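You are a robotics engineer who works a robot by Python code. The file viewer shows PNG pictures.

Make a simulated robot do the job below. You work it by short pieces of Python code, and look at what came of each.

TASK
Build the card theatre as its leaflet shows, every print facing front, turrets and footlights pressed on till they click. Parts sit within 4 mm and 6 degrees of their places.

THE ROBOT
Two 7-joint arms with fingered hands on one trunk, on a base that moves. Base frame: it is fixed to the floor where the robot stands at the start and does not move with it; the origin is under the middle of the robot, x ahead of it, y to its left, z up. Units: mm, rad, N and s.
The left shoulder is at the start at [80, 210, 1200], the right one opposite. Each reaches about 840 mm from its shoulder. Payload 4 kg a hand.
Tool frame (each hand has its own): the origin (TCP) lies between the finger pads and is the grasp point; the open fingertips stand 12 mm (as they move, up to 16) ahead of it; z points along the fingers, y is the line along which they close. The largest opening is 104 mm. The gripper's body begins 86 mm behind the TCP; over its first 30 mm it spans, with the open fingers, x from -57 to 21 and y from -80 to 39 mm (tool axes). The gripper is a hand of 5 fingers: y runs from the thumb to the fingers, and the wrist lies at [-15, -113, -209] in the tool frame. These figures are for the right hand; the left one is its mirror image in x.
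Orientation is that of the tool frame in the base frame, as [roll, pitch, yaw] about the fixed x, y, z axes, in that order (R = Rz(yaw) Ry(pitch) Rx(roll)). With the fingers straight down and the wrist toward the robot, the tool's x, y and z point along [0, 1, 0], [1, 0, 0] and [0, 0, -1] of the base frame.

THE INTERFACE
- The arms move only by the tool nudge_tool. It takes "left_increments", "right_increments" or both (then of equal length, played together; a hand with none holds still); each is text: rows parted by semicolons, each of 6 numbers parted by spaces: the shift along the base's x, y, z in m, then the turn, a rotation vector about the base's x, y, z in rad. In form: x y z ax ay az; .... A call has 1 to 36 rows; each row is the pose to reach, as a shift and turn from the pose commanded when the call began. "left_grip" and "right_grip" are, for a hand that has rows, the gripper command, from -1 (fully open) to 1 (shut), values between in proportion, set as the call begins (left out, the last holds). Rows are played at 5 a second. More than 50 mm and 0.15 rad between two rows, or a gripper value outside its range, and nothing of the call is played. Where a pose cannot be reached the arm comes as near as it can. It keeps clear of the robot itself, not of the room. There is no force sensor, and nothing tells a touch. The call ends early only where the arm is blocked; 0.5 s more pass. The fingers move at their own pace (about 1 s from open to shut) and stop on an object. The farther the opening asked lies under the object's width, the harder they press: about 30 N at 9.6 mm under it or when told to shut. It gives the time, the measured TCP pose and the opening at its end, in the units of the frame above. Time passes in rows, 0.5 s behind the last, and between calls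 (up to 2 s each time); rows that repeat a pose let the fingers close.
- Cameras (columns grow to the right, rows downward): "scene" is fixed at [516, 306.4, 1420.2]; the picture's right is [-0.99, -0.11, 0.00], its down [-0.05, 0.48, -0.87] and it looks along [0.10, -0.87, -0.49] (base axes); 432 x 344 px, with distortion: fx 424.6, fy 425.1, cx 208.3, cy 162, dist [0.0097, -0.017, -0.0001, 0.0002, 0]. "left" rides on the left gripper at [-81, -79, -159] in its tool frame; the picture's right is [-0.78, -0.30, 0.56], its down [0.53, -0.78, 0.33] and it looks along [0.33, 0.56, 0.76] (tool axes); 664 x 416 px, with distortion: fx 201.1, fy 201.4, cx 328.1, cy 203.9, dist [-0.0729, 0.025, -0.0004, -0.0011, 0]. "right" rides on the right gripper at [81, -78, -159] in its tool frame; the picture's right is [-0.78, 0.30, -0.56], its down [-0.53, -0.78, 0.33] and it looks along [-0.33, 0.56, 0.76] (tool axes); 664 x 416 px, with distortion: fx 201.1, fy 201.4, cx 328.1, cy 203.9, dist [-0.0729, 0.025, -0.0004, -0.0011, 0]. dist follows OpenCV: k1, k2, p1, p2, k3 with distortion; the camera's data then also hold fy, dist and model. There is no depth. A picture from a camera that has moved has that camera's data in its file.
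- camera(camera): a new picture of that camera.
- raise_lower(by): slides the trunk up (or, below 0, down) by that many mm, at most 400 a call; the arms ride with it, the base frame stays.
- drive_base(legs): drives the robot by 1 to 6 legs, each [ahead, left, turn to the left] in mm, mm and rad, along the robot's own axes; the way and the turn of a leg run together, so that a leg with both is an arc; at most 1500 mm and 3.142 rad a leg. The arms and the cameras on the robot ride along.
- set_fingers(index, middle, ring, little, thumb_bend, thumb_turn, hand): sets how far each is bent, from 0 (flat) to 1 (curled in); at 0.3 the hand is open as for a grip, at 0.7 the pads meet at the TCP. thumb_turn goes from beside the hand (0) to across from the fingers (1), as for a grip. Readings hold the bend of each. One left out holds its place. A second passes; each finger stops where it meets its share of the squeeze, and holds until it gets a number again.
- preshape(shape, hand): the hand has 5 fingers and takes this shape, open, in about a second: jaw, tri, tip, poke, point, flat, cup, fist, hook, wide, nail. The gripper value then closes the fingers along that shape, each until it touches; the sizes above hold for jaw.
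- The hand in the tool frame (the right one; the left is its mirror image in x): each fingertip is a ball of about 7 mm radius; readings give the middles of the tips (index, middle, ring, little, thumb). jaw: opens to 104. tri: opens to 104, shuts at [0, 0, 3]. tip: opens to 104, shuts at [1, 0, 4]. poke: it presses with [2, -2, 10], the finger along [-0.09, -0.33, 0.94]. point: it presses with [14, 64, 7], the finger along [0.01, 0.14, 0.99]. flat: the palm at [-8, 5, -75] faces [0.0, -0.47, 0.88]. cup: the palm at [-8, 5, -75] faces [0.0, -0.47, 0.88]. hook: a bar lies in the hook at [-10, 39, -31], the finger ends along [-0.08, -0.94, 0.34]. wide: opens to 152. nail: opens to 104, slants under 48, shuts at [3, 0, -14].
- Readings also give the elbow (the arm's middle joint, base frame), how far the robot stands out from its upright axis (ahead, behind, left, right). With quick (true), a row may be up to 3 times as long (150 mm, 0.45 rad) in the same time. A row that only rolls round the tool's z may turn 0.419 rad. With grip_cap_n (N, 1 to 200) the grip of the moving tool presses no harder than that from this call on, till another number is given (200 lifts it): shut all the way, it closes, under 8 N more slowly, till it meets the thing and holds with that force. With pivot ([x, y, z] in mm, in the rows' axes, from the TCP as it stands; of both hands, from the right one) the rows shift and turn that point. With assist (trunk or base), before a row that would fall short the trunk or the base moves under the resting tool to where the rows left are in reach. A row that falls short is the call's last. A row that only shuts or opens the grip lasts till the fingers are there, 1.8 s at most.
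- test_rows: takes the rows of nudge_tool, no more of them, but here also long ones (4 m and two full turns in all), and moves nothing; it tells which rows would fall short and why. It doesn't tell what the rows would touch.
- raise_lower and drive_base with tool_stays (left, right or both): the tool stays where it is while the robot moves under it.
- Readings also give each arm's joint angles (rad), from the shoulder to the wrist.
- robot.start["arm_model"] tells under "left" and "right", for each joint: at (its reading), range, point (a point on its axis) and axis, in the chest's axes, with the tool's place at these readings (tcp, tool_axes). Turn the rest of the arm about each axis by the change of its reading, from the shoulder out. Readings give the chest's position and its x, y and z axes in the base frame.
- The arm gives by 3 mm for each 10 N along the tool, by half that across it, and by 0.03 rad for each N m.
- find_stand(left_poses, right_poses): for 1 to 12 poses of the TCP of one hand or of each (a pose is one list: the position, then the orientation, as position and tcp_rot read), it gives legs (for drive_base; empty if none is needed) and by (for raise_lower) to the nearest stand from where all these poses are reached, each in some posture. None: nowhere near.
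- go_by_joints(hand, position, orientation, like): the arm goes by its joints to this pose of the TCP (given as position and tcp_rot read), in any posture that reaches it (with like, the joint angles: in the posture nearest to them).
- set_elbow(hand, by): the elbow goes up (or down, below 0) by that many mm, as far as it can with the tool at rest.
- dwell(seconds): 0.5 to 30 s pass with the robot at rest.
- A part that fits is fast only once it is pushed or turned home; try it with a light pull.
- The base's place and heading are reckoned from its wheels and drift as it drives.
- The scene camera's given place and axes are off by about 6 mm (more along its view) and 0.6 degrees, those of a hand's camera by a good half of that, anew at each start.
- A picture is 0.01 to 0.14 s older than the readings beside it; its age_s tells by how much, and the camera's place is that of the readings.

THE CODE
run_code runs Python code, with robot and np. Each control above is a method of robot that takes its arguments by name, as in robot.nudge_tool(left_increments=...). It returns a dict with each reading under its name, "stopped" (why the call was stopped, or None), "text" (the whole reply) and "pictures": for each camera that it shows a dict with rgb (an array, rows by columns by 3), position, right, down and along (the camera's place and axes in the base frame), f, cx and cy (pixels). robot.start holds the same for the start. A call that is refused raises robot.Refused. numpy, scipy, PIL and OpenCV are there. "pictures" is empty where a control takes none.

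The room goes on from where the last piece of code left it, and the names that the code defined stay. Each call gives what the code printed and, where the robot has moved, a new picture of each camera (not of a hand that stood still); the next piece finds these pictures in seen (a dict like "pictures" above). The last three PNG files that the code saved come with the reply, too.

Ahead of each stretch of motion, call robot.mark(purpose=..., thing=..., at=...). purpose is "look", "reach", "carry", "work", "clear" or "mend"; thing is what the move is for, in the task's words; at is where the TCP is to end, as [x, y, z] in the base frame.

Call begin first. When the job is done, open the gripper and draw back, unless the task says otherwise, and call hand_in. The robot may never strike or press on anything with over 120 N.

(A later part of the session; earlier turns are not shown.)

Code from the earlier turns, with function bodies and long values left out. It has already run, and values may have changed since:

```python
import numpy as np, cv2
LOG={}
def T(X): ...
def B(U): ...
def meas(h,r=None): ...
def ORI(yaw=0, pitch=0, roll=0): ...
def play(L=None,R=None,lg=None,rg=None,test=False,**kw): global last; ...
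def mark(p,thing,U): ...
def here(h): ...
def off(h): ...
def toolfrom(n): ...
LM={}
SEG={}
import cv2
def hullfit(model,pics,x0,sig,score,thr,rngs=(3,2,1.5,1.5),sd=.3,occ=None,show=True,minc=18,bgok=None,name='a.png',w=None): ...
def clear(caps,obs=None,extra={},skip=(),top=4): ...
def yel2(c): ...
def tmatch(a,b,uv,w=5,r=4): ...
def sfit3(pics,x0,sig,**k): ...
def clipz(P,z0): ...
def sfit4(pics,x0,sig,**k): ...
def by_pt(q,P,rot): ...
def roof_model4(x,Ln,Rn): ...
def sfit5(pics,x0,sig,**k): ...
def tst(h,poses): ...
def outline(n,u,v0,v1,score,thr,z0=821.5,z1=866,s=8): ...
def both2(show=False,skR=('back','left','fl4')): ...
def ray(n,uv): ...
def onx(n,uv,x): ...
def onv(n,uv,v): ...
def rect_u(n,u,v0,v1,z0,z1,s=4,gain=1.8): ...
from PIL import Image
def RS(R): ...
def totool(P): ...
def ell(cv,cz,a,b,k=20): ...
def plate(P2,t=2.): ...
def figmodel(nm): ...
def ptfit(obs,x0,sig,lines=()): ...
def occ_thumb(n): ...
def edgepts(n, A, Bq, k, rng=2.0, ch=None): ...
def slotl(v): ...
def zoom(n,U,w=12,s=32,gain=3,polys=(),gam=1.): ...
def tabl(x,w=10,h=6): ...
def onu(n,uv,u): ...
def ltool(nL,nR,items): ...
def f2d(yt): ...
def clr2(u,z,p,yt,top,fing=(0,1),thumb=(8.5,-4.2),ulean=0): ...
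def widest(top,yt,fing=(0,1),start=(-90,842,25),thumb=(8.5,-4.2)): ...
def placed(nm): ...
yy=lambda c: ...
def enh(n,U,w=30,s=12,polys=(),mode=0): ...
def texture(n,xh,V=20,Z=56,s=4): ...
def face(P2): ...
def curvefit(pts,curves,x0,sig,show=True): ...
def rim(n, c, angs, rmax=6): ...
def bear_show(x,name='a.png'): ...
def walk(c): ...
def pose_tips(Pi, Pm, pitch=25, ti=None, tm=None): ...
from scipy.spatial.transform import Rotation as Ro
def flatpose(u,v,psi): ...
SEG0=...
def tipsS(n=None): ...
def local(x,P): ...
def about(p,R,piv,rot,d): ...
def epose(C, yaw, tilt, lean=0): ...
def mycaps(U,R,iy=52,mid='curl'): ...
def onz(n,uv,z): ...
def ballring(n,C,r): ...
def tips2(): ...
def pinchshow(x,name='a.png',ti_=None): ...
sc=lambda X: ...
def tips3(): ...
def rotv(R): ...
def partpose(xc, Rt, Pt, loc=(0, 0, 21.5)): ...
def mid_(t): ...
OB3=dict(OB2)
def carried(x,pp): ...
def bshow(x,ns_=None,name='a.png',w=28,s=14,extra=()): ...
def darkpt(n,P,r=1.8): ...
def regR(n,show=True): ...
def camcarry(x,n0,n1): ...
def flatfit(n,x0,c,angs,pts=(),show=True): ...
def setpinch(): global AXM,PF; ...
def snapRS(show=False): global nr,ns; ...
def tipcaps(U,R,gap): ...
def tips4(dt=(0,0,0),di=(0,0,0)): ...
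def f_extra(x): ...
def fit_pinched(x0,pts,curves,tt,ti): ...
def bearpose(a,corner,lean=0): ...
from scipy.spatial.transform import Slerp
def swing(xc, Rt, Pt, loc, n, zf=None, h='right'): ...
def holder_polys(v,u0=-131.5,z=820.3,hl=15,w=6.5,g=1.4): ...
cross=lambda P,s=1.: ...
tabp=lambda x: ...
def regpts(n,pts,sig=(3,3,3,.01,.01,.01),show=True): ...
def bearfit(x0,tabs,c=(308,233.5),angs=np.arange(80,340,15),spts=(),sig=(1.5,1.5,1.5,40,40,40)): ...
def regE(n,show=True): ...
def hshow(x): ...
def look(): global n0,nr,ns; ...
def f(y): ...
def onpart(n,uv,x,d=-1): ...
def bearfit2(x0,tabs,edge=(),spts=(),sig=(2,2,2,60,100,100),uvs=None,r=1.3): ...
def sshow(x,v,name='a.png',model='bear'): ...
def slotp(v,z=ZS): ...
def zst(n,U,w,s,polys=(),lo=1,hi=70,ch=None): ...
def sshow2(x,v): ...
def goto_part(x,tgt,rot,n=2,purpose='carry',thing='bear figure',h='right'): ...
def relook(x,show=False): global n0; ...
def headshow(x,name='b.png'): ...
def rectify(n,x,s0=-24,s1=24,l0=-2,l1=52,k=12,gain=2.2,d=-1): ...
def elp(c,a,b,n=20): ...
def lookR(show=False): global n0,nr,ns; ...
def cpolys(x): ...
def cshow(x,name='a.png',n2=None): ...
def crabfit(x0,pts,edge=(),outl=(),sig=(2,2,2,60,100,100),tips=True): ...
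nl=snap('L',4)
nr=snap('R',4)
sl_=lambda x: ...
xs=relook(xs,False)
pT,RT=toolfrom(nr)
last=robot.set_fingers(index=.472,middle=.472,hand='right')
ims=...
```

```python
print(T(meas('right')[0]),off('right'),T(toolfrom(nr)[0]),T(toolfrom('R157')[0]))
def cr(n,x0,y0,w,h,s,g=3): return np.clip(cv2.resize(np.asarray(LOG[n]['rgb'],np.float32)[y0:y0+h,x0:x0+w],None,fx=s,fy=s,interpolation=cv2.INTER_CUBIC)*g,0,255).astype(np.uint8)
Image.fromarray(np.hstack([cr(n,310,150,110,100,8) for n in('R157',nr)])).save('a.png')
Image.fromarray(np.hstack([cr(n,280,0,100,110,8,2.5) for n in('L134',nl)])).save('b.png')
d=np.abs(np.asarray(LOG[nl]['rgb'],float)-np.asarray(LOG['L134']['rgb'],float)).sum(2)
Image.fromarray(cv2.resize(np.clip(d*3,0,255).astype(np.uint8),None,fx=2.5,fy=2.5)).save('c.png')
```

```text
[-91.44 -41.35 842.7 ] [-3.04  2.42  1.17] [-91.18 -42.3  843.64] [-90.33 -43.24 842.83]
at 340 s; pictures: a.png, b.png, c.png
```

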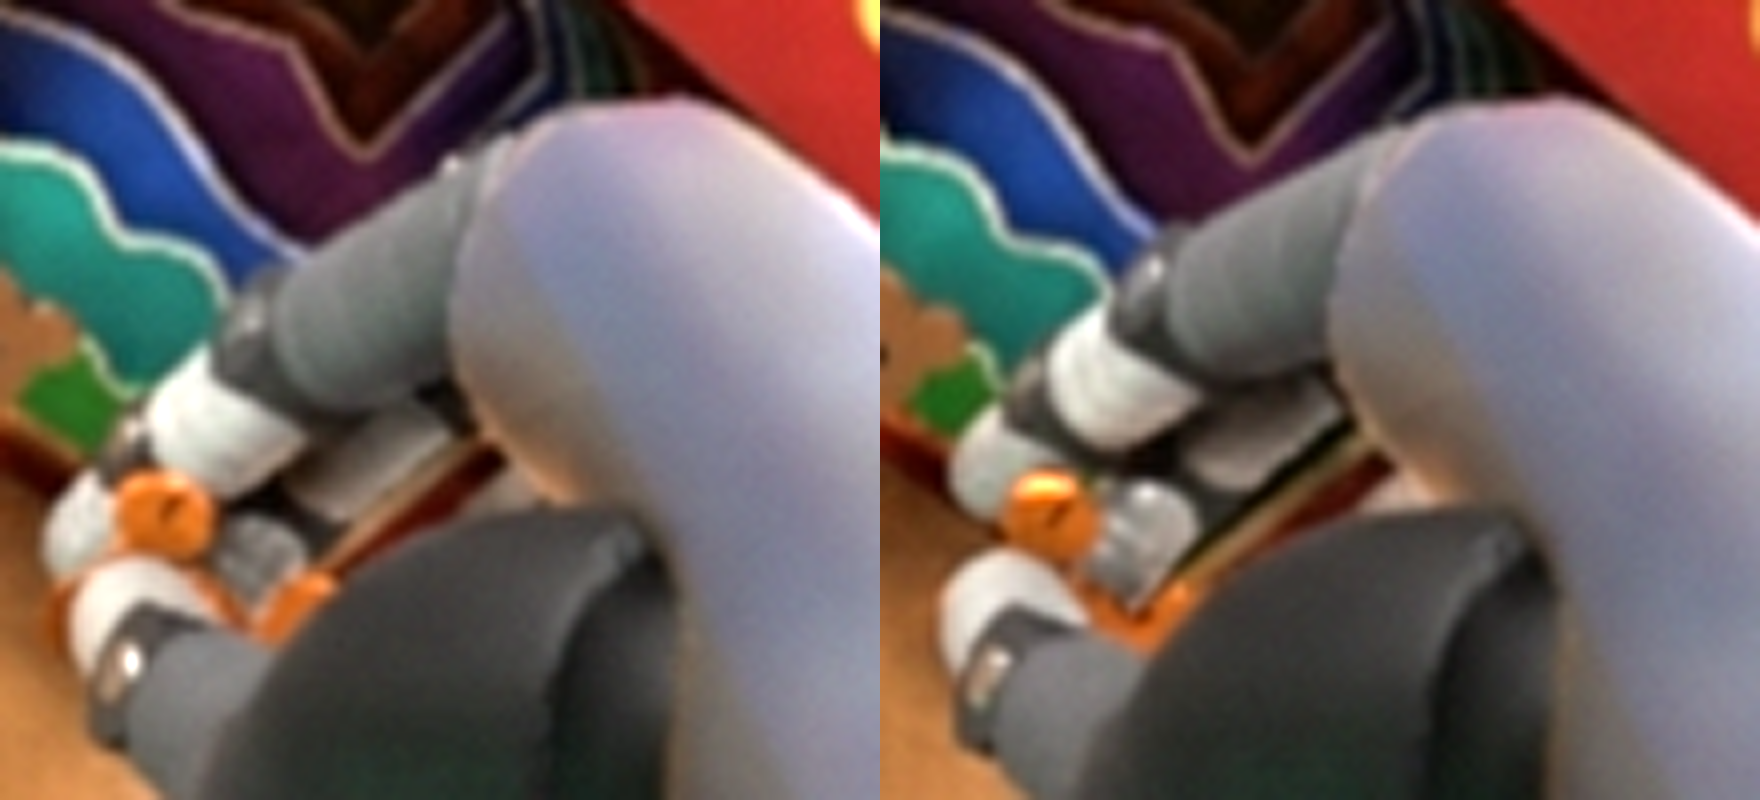

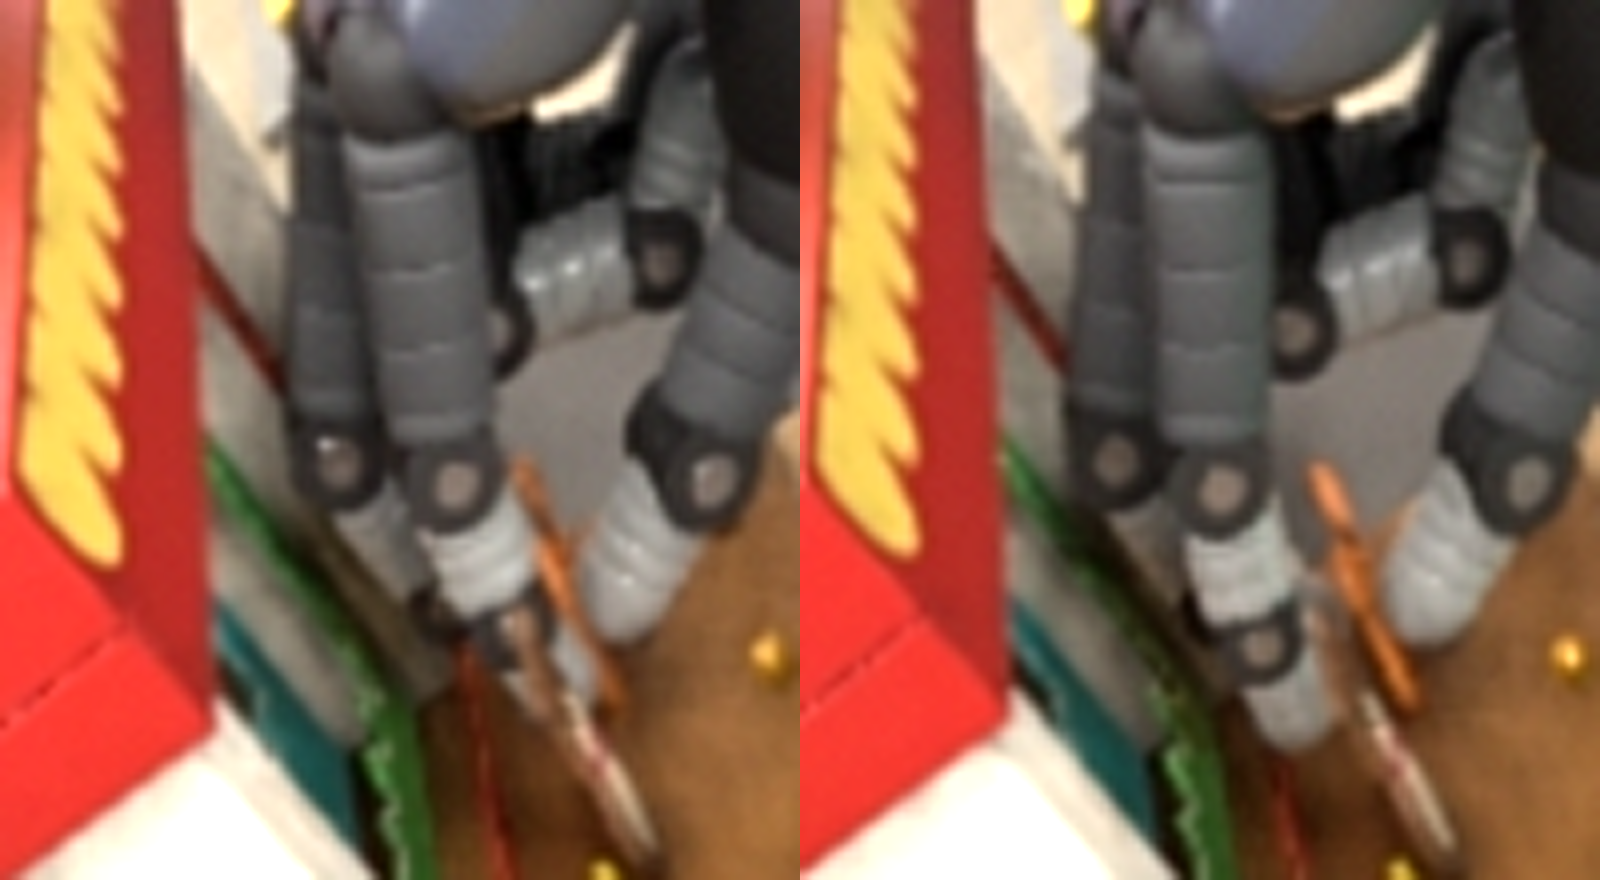

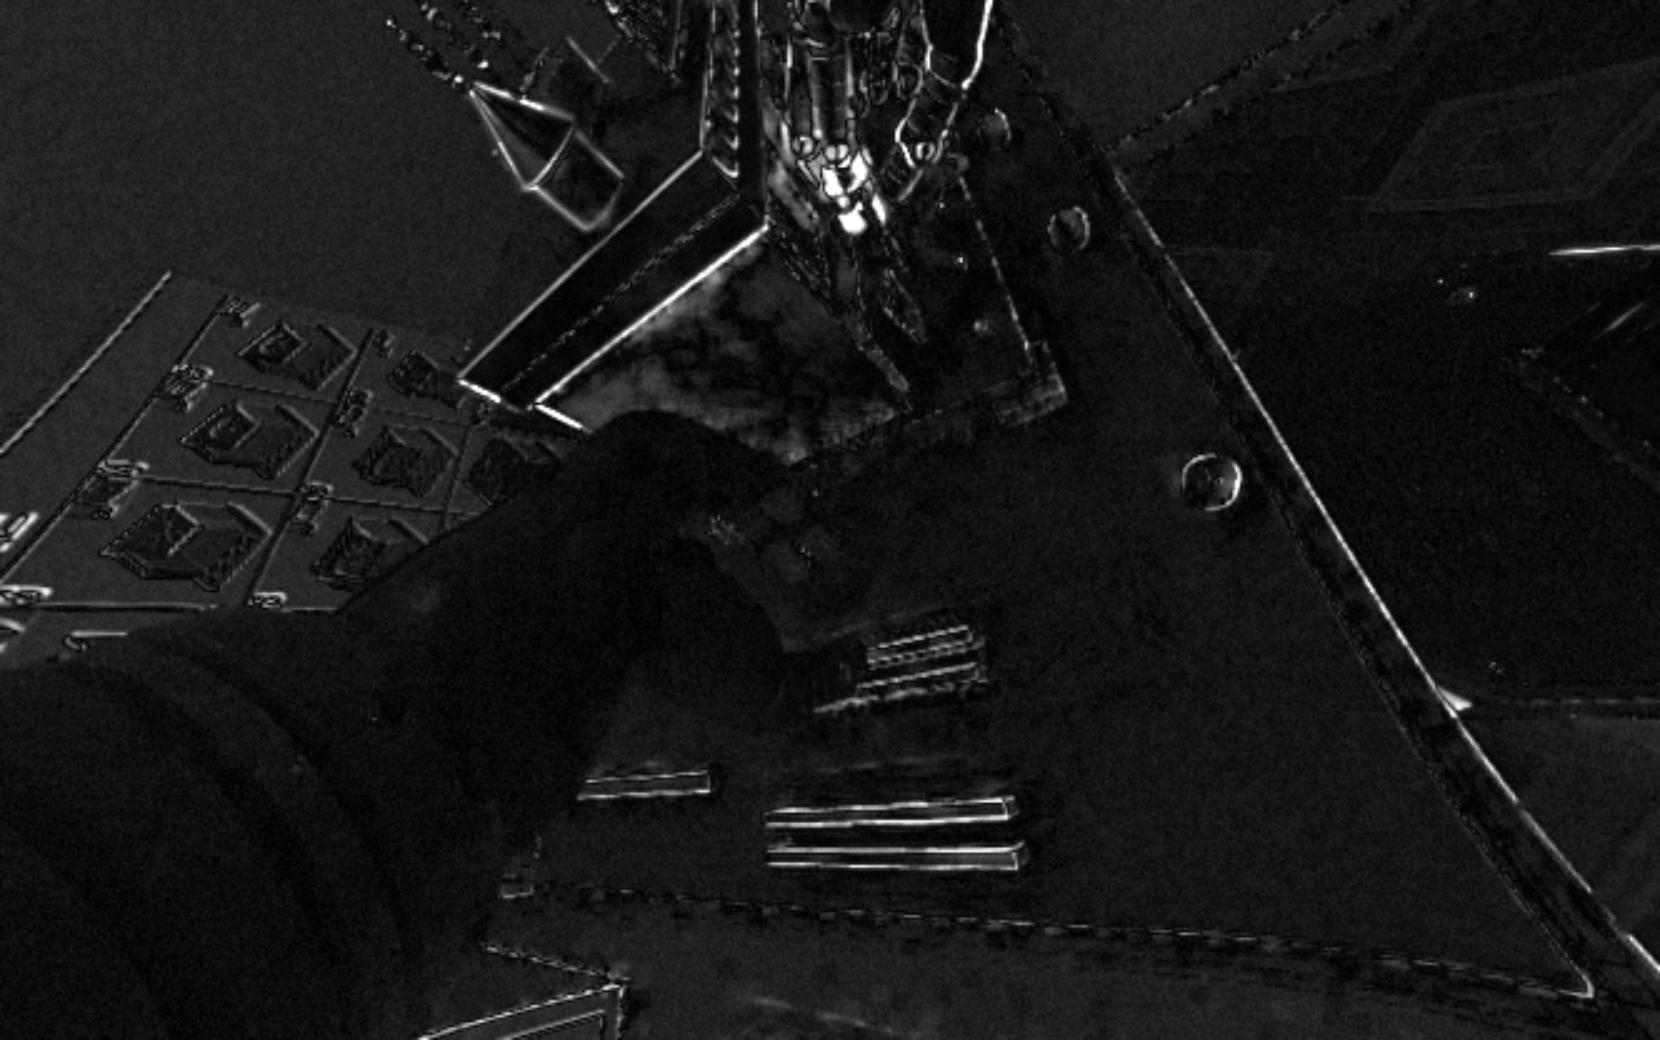

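```python
def flpts(r,hc,ht,n=24):
    t=np.linspace(0,2*np.pi,n,endpoint=False); out=[np.c_[r*np.cos(t),r*np.sin(t),np.zeros(n)]]
    for a in np.linspace(0,np.pi/2,7): out.append(np.c_[r*np.cos(a)*np.cos(t),r*np.cos(a)*np.sin(t),np.full(n,hc+(ht-hc)*np.sin(a))])
    return np.concatenate(out)
def white(pr): return (pr.min(1)-62)/60*.3+.3
def flmodel(x,n=None): return [flpts(*x[3:6])+np.array([x[0],x[1],x[2]])]
for nm,pics,c in [('fl3',['R150','R142','R153','R157','R145','L135','S104','R144'],(-136.9,-83)),('fl2',['R145','R157','R154','L135','S104','R147'],(-147,18))]:
    x=hullfit(flmodel,pics,np.r_[c,811.6,8,10,17],[2,2,.5,2,4,3],lambda pr:pr[:,1]/pr[:,1].max()-.35,.3,minc=15,name=nm+'.png')
    print(nm,x)
```

```text
fit [-136.65  -83.44  811.72    7.57    8.49   15.87] 
 sd [0.04 0.03 0.09 0.03 0.26 0.13]
R150:41/-0.15/0.66 R142:42/-0.02/0.51 R153:38/0.04/0.13 R157:53/-0.06/0.20 R145:50/0.05/0.25 L135:37/-0.20/0.35 S104:20/-0.36/0.20 R144:41/0.12/0.53
fl3 [-136.65  -83.44  811.72    7.57    8.49   15.87]
fit [-146.47   17.58  811.73    7.51    8.69   15.33] 
 sd [0.05 0.03 0.12 0.03 0.32 0.27]
R145:60/0.05/0.15 R157:57/-0.10/0.20 R154:60/0.02/0.14 L135:44/-0.05/0.38 S104:21/-0.08/0.21 R147:60/0.07/0.14
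fl2 [-146.47   17.58  811.73    7.51    8.69   15.33]
at 340 s; pictures: fl3.png, fl2.png
```

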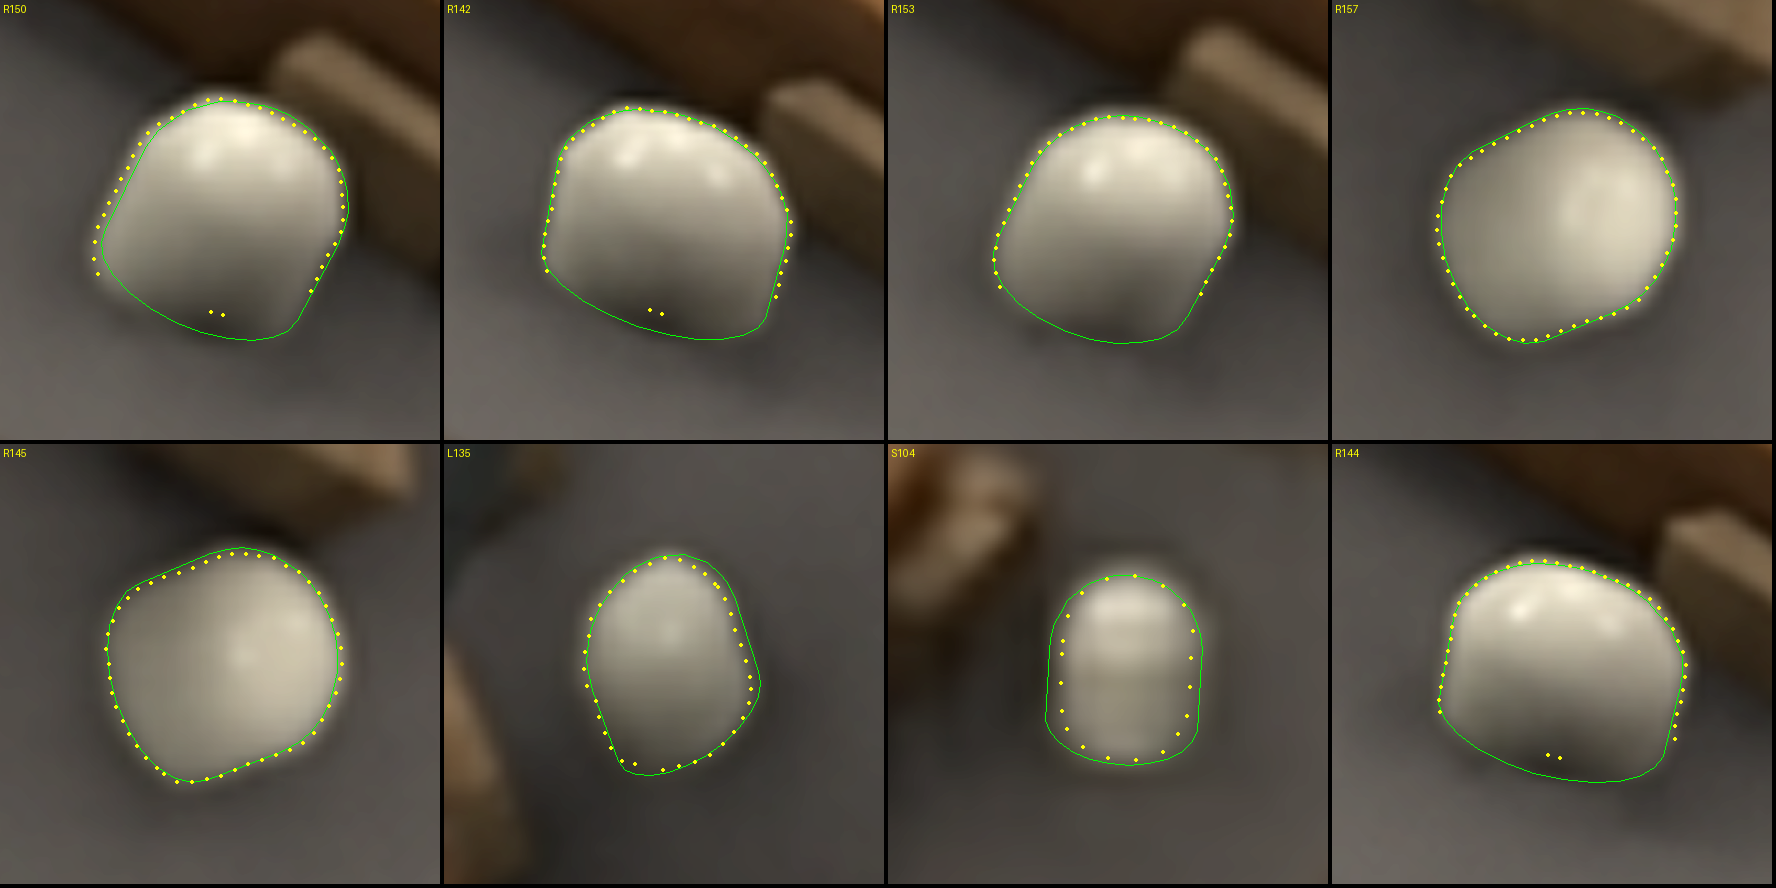

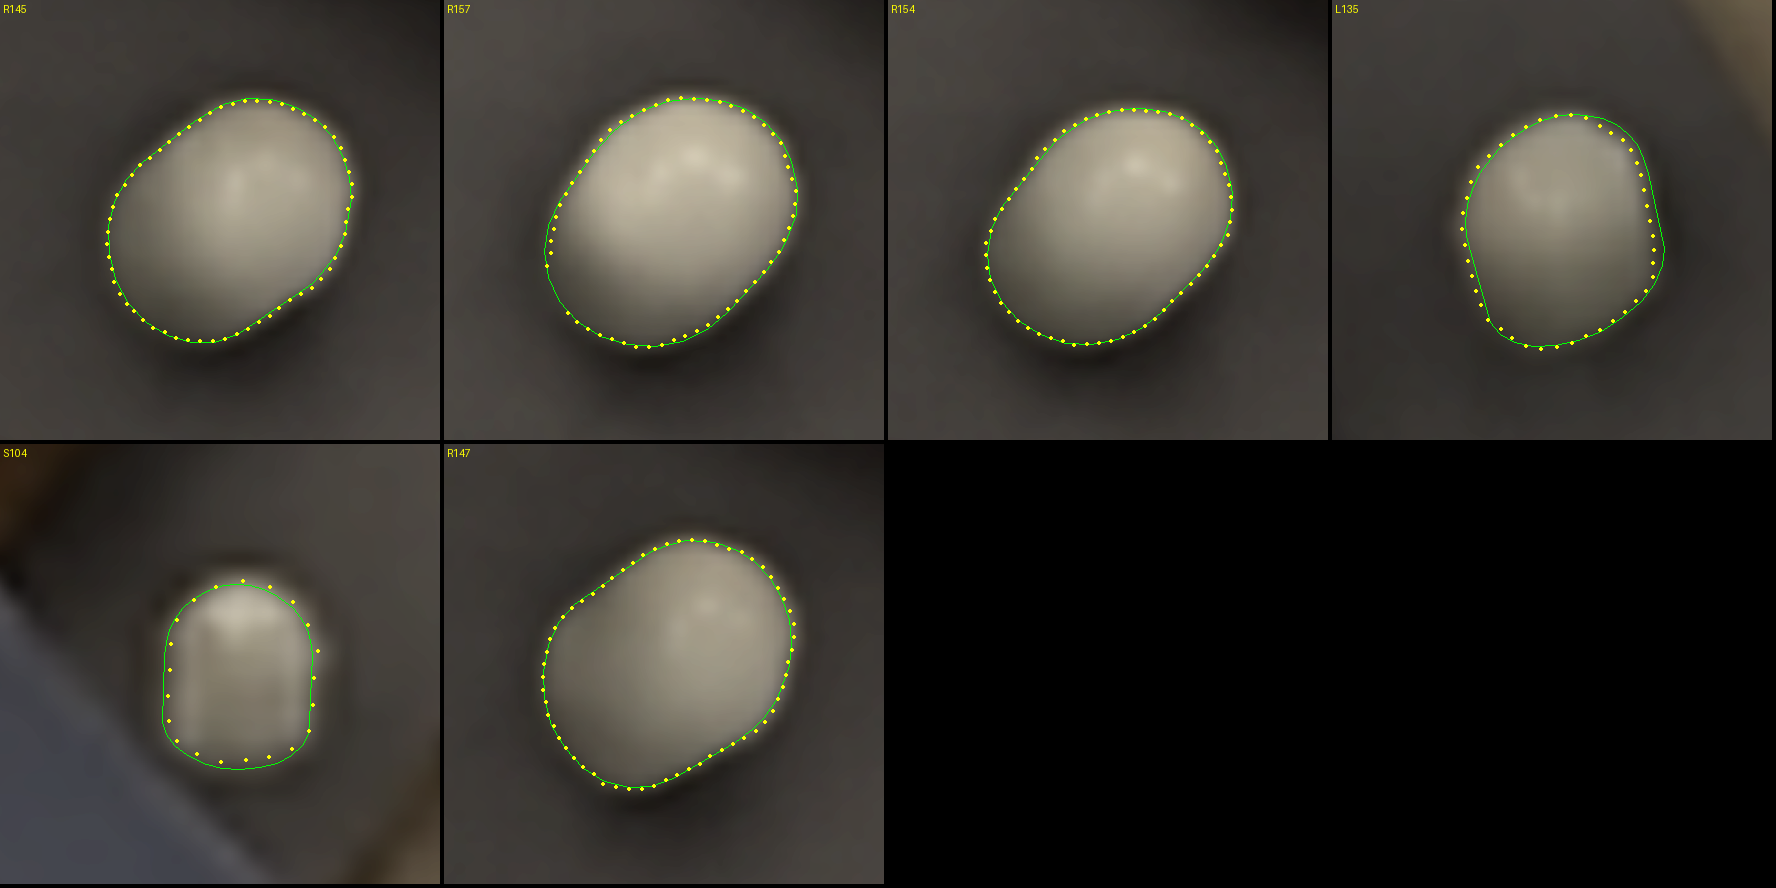

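```python
print({k:v for k,v in OB3.items()})
OB4={k:v for k,v in OB3.items() if k not in('crab','fl2','fl3','prosL','prosR')}
OB4.update(bear=([-77,-13,833],[-67,13,877]),crab=([-77,-64,833],[-67,-28,869]),duck=([-77,27,833],[-67,64,872]),prosR=([-49,-72,833],[-47,-66,950]),prosL=([-49,66,833],[-47,72,950]),blockR=([-120,-103,811],[-90,-76,822]))
FL={1:np.array([-150.6,154.6]),2:np.array([-146.5,17.6]),3:np.array([-136.65,-83.4]),4:np.array([135.85,-91.5])}
PG={1:65.8,2:21.93,3:-21.93,4:-65.8}
for yaw,tilt in ((70,28),(80,25),(90,25),(75,33)):
    print('yaw',yaw,'tilt',tilt)
    for nm,C in [('peg%d'%k,(-98.6,PG[k],z)) for k,z in((1,851),(2,851),(3,851),(4,851))]+[('fl3',(*FL[3],821.7)),('fl2',(*FL[2],821.7))]:
        U,R=epose(C,yaw,tilt); print('  ',nm,clear(tipcaps(U,R,26),OB4,skip=('mat','stage','peg1','peg2','peg3','peg4') if nm[0]=='p' else ('mat',),top=3),tst('right',[(U,R)]).split('\n')[0][:150])
for yaw in (90,110,120,135):
    U,R=epose((*FL[4],821.7),yaw,28); print(yaw,clear(tipcaps(U,R,26),OB4,skip=('mat',),top=4),tst('right',[(U,R)]).split('\n')[0][:300])
```

```text
{'roof': ([-64.5, -91.5, 939], [64.5, 92, 964]), 'handle': ([0, -40, 964], [12.5, 41, 982]), 'body': ([-49, -72.5, 833], [60, 72.5, 840]), 'wallL': ([-60, 72.5, 833], [60, 86.6, 950]), 'wallR': ([-60, -86.6, 833], [60, -72.5, 950]), 'stage': ([-111.5, -94.6, 811], [68, 94.6, 832.8]), 'mat': ([-164.5, -300, 790], [240, 600, 811.4]), 'turR': ([-33, -79, 964], [-9, -55, 1001.5]), 'turL': ([-31, 57, 964], [-7, 81, 1001.5]), 'sign': ([-52, -36, 964], [-46, 35, 994]), 'green': ([-34, -72, 833], [60, 72, 950]), 'prosL': ([-49, 56, 833], [-47, 72, 950]), 'prosR': ([-49, -72, 833], [-47, -56, 950]), 'prosT': ([-49, -72, 922], [-47, 72, 950]), 'duck': ([-73, 27, 833], [-68, 64, 872]), 'peg1': ([-101.3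, 63.099999999999994, 832], [-95.9, 68.5, 838.5]), 'peg2': ([-101.3, 19.2, 832], [-95.9, 24.599999999999998, 838.5]), 'peg3': ([-101.3, -24.599999999999998, 832], [-95.9, -19.2, 838.5]), 'peg4': ([-101.3, -68.5, 832], [-95.9, -63.099999999999994, 838.5]), 'fl2': ([-155, 10, 811], [-139, 26, 829]), 'fl3': ([-145, -91, 811], [-129, -75, 829]), 'crab': ([-136, -226, 811], [-130, -189, 857]), 'table': ([-175, -600, 770], [400, 600, 803]), 'rack': ([-70, -280, 811], [110, -125, 828])}
yaw 70 tilt 28
   peg1 [(8.9, 'wallL', 'l1'), (10.3, 'roof', 'l2'), (19.0, 'duck', 'i1')] every row is in reach
   peg2 [(7.7, 'duck', 'i1'), (10.3, 'roof', 'l2'), (21.0, 'bear', 't1')] every row is in reach
   peg3 [(7.7, 'bear', 'i1'), (10.3, 'roof', 'l2'), (17.8, 'duck', 'i1')] every row is in reach
   peg4 [(7.7, 'crab', 'i1'), (10.3, 'roof', 'l2'), (17.9, 'wallR', 'l1')] every row is in reach
   fl3 [(8.6, 'blockR', 'i1'), (10.9, 'table', 't1'), (11.2, 'stage', 'i1')] every row is in reach
   fl2 [(10.9, 'table', 't1'), (21.1, 'stage', 'i1'), (34.6, 'peg2', 'i1')] every row is in reach
yaw 80 tilt 25
   peg1 [(8.8, 'wallL', 'l1'), (10.1, 'roof', 'l2'), (17.6, 'duck', 't1')] every row is in reach
   peg2 [(10.1, 'roof', 'l2'), (11.2, 'duck', 'i1'), (17.6, 'bear', 't1')] every row is in reach
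   peg3 [(10.1, 'roof', 'l2'), (11.2, 'bear', 'i1'), (17.6, 'crab', 't1')] every row is in reach
   peg4 [(10.1, 'roof', 'l2'), (11.2, 'crab', 'i1'), (16.7, 'wallR', 'l1')] every row is in reach
   fl3 [(10.9, 'table', 't1'), (11.6, 'blockR', 'i1'), (14.7, 'stage', 'i1')] every row is in reach
   fl2 [(10.9, 'table', 't1'), (24.6, 'stage', 'i1'), (38.1, 'peg2', 'i1')] every row is in reach
yaw 90 tilt 25
   peg1 [(12.3, 'wallL', 'l1'), (14.1, 'duck', 't1'), (14.1, 'roof', 'l2')] every row is in reach
   peg2 [(14.1, 'bear', 't1'), (14.1, 'roof', 'l2'), (14.8, 'duck', 'i1')] every row is in reach
   peg3 [(14.1, 'crab', 't1'), (14.1, 'roof', 'l2'), (14.8, 'bear', 'i1')] every row is in reach
   peg4 [(14.1, 'roof', 'l2'), (14.8, 'crab', 'i1'), (17.6, 'wallR', 'l1')] every row is in reach
   fl3 [(9.1, 'blockR', 't1'), (10.9, 'table', 't1'), (18.4, 'stage', 'i1')] every row is in reach
   fl2 [(10.9, 'table', 't1'), (27.5, 'stage', 't1'), (41.6, 'peg2', 'i1')] every row is in reach
yaw 75 tilt 33
   peg1 [(15.6, 'wallL', 'l1'), (18.5, 'roof', 'l2'), (19.3, 'duck', 't1')] every row is in reach
   peg2 [(9.4, 'duck', 'i1'), (18.5, 'roof', 'l2'), (19.3, 'bear', 't1')] every row is in reach
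   peg3 [(9.4, 'bear', 'i1'), (18.5, 'roof', 'l2'), (19.3, 'crab', 't1')] every row is in reach
   peg4 [(9.4, 'crab', 'i1'), (18.5, 'roof', 'l2'), (21.1, 'blockR', 't1')] every row is in reach
   fl3 [(10.1, 'blockR', 'i1'), (10.8, 'table', 't1'), (13.0, 'stage', 'i1')] every row is in reach
   fl2 [(10.8, 'table', 't1'), (22.8, 'stage', 'i1'), (36.4, 'peg2', 'i1')] every row is in reach
90 [(6.8, 'wallR', 'palm'), (9.9, 'green', 'palm'), (10.1, 'rack', 't1'), (10.9, 'table', 't1')] every row is in reach
110 [(6.3, 'wallR', 'palm'), (10.7, 'green', 'palm'), (10.9, 'table', 't1'), (19.3, 'rack', 't2')] every row is in reach
120 [(8.2, 'wallR', 'palm'), (10.9, 'table', 't1'), (16.1, 'green', 'i3'), (24.5, 'rack', 't2')] every row is in reach
135 [(10.9, 'table', 't1'), (16.7, 'wallR', 'i3'), (24.2, 'green', 'm3'), (25.4, 'stage', 'i2')] right hand would fall short: row 1 (row 1: joint 4 at its end (1 is at the shoulder); short by 9.0 mm and 0.087 rad; the last pose is in reach with the trunk moved by -50.0 mm; with assist the robot looks for a place from which the rows are in reach)
at 340 s; pictures: scene
```

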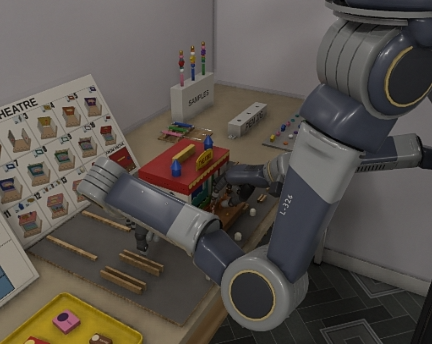

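```python
def tricaps(U,R,yt=36):
    f=lambda q:np.array(U)+RS(R)@np.array(q,float); c=tipcaps(U,R,2*(yt-7.5)); M=f2d(yt)[1]
    for i in range(3): c[3+i]=(f((-10,M[i][0],M[i][1])),f((-10,M[i+1][0],M[i+1][1])),M[i][2],M[i+1][2])
    c[10]=(f((4,9,-4)),f((3,-4,-21)),8,10); c[11]=(f((3,-4,-21)),f((0,-28,-62)),10,17); return c
p=here('right'); print(p)
ex=[(-90.5,-41,841.3,22.5),(-92.5,-39,842.5,25.5),(-94,-39,846,28),(-94.5,-39,852,29),(-96,-39,857,32),(-100,-39,861,35),(-106,-39,861,38),(-113,-39,858.5,42),(-122,-41,856,43)]
L1=[(B(np.array(q[:3],float)),ORI(2,q[3])) for q in ex]
U3,R3=epose((*FL[3],851),75,28)
sl=Slerp([0,1],Ro.from_matrix([ORI(2,43),R3])); ang=np.linalg.norm(Ro.from_matrix(R3@ORI(2,43).T).as_rotvec()); n=int(np.ceil(ang/.135)); print(ang,n)
L2=[]
for k in range(1,n+1):
    s=k/n; P=np.array([-122,-41,856.])*(1-s)+U3*s; P[0]-=14*np.sin(np.pi*s**.6); P[2]+=3*np.sin(np.pi*s); L2.append((B(P),sl(s).as_matrix()))
OBx={k:v for k,v in OB4.items() if k!='green'}
for P,R in L1[-3:]+L2: print(T(P).round(0),clear(tricaps(T(P)+[2,0,1.5],R),OBx,top=2))
print(tst('right',[(T(P),R) for P,R in L1+L2]).split('\n')[0])
```

```text
[-88.4  -43.77 841.53]
1.354221579058836 11
[-106.  -39.  861.] [(6.0, 'crab', 'i1'), (10.5, 'roof', 'm2')]
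[-113.  -39.  858.] [(6.5, 'crab', 'm1'), (17.9, 'bear', 'i1')]
[-122.  -41.  856.] [(10.7, 'crab', 'm1'), (22.8, 'bear', 'i1')]
[-133.  -45.  857.] [(19.2, 'crab', 'm1'), (28.9, 'bear', 'i1')]
[-137.  -49.  857.] [(22.7, 'crab', 'm1'), (31.9, 'stage', 't1')]
[-140.  -52.  858.] [(24.6, 'crab', 'm1'), (33.5, 'stage', 't1')]
[-141.  -56.  858.] [(25.7, 'crab', 'm1'), (33.9, 'peg3', 'i1')]
[-142.  -60.  858.] [(26.3, 'crab', 'm1'), (32.6, 'peg3', 'i1')]
[-142.  -64.  858.] [(26.5, 'crab', 'm1'), (31.2, 'peg3', 'i1')]
[-141.  -68.  858.] [(26.8, 'crab', 'm1'), (28.4, 'stage', 'i1')]
[-140.  -72.  857.] [(25.4, 'stage', 'i1'), (27.3, 'crab', 'm1')]
[-139.  -75.  856.] [(22.4, 'stage', 'i1'), (26.2, 'peg4', 'm1')]
[-138.  -79.  855.] [(19.6, 'stage', 'i1'), (23.2, 'peg4', 'm1')]
[-137.  -83.  854.] [(17.3, 'stage', 'i1'), (20.4, 'peg4', 'm1')]
every row is in reach
at 340 s; pictures: scene
```

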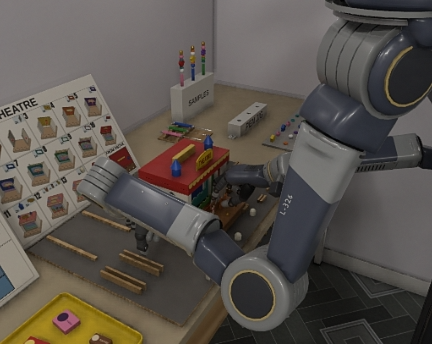

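```python
play(R=L1[:2])
print([last['right_fingertips'][i] for i in (0,1,4)],last['right_bend'])
both2(); print(T(toolfrom(nr)[0]))
Image.fromarray(np.hstack([cr(nr,300,150,110,100,8),cr(nl,280,0,100,100,8,2.5)])).save('a.png')
```

```text
t 340.8 chest z 1291.1
right at [-94.69 -37.55 843.2 ] off [-2.19  1.45  0.7 ] rot off [-3.98 -0.67 -0.92] gap 13.0 q [ 0.27 -0.53 -0.69  1.74 -1.3  -0.44  1.1 ] elb [-562. -180. 1040.]
[[7.4, 35.2, 5.9], [-10.0, 36.1, 3.9], [4.3, 9.6, -3.5]] [0.47, 0.48, 0.95, 0.95, 0.8, 1.0]
pic L136
pic R159
pic S119
[-93.98 -37.93 843.81]
at 341 s; pictures: scene, right, a.png
```

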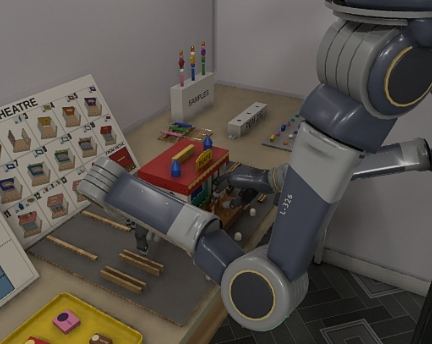

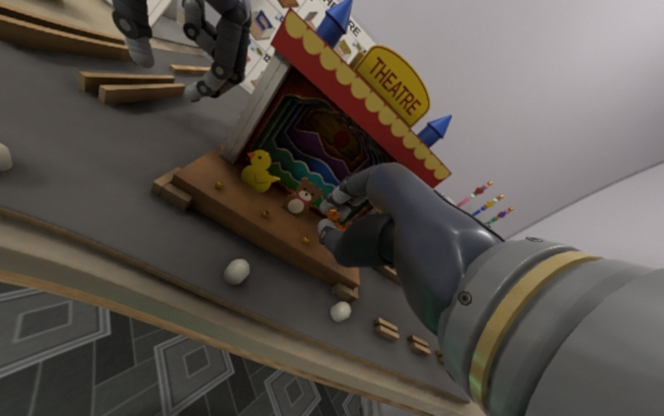

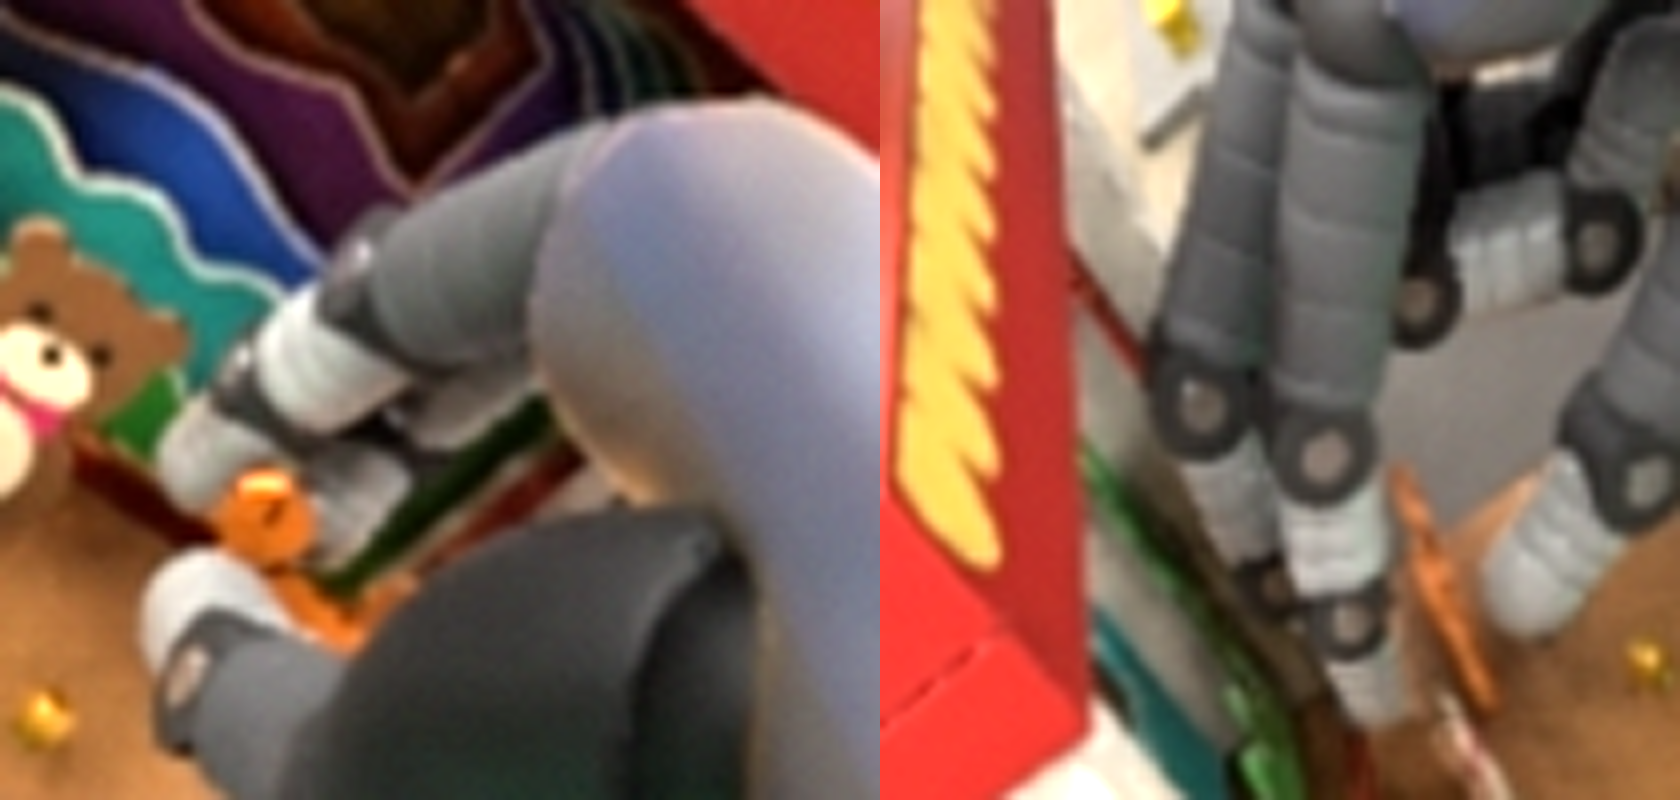

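```python
La=[(B(T(P)+[1,0,.8]),R) for P,R in L1[2:]]
mark('clear','crab figure',T(La[-1][0]))
play(R=La+L2[:2])
mark('reach','footlight',U3)
play(R=L2[2:],grip_cap_n=200)
last=robot.preshape(shape='tip',hand='right'); print(last['right_fingertips'])
SEG.update({k:SEG0[k] for k in()})
both2(True)
Image.fromarray(cv2.resize(np.clip(np.asarray(LOG[nr]['rgb'],float)*1.4,0,255).astype(np.uint8),None,fx=2.6,fy=2.6,interpolation=cv2.INTER_CUBIC)).save('a.png')
Image.fromarray(cr(nl,300,0,160,170,7,2.2)).save('b.png')
```

```text
t 343.0 chest z 1288.8
right at [-138.51  -46.41  860.3 ] off [-1.06  2.22  3.  ] rot off [-2.92  7.28 -0.77] gap 21.5 q [-0.21 -0.64 -0.38  1.74 -2.15 -0.45  1.89] elb [-583. -259. 1058.]
t 345.3 chest z 1289.8
right at [-138.74  -82.7   855.6 ] off [-1.39  0.25  1.4 ] rot off [ 0.79 -0.53  3.47] gap 14.1 q [ 0.03 -0.47 -0.17  2.02 -2.66  0.95  1.59] elb [-549. -213. 1033.]
[[-0.1, 55.1, 3.4], [-8.5, -4.0, -46.0], [-23.9, -10.8, -53.1], [-36.1, -10.2, -62.0], [-0.8, -57.4, 1.4]]
pic L137
pic R160
pic S120
L137 per [ 0.46 -0.29 -0.17  0.85  1.37  0.49] fl1:2/0.8 fl2:2/0.3 peg1:2/0.2 peg2:2/0.1 peg3:2/0.1 peg4:2/0.2 front:8/0.4 left:2/0.4
R160 per [ 1.22  1.29  0.13 -3.21  2.93  0.35] fl1:2/0.5 fl2:2/0.3 fl3:2/0.9 peg1:2/0.7 peg2:2/0.7
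at 347 s; pictures: scene, right, a.png, b.png
```

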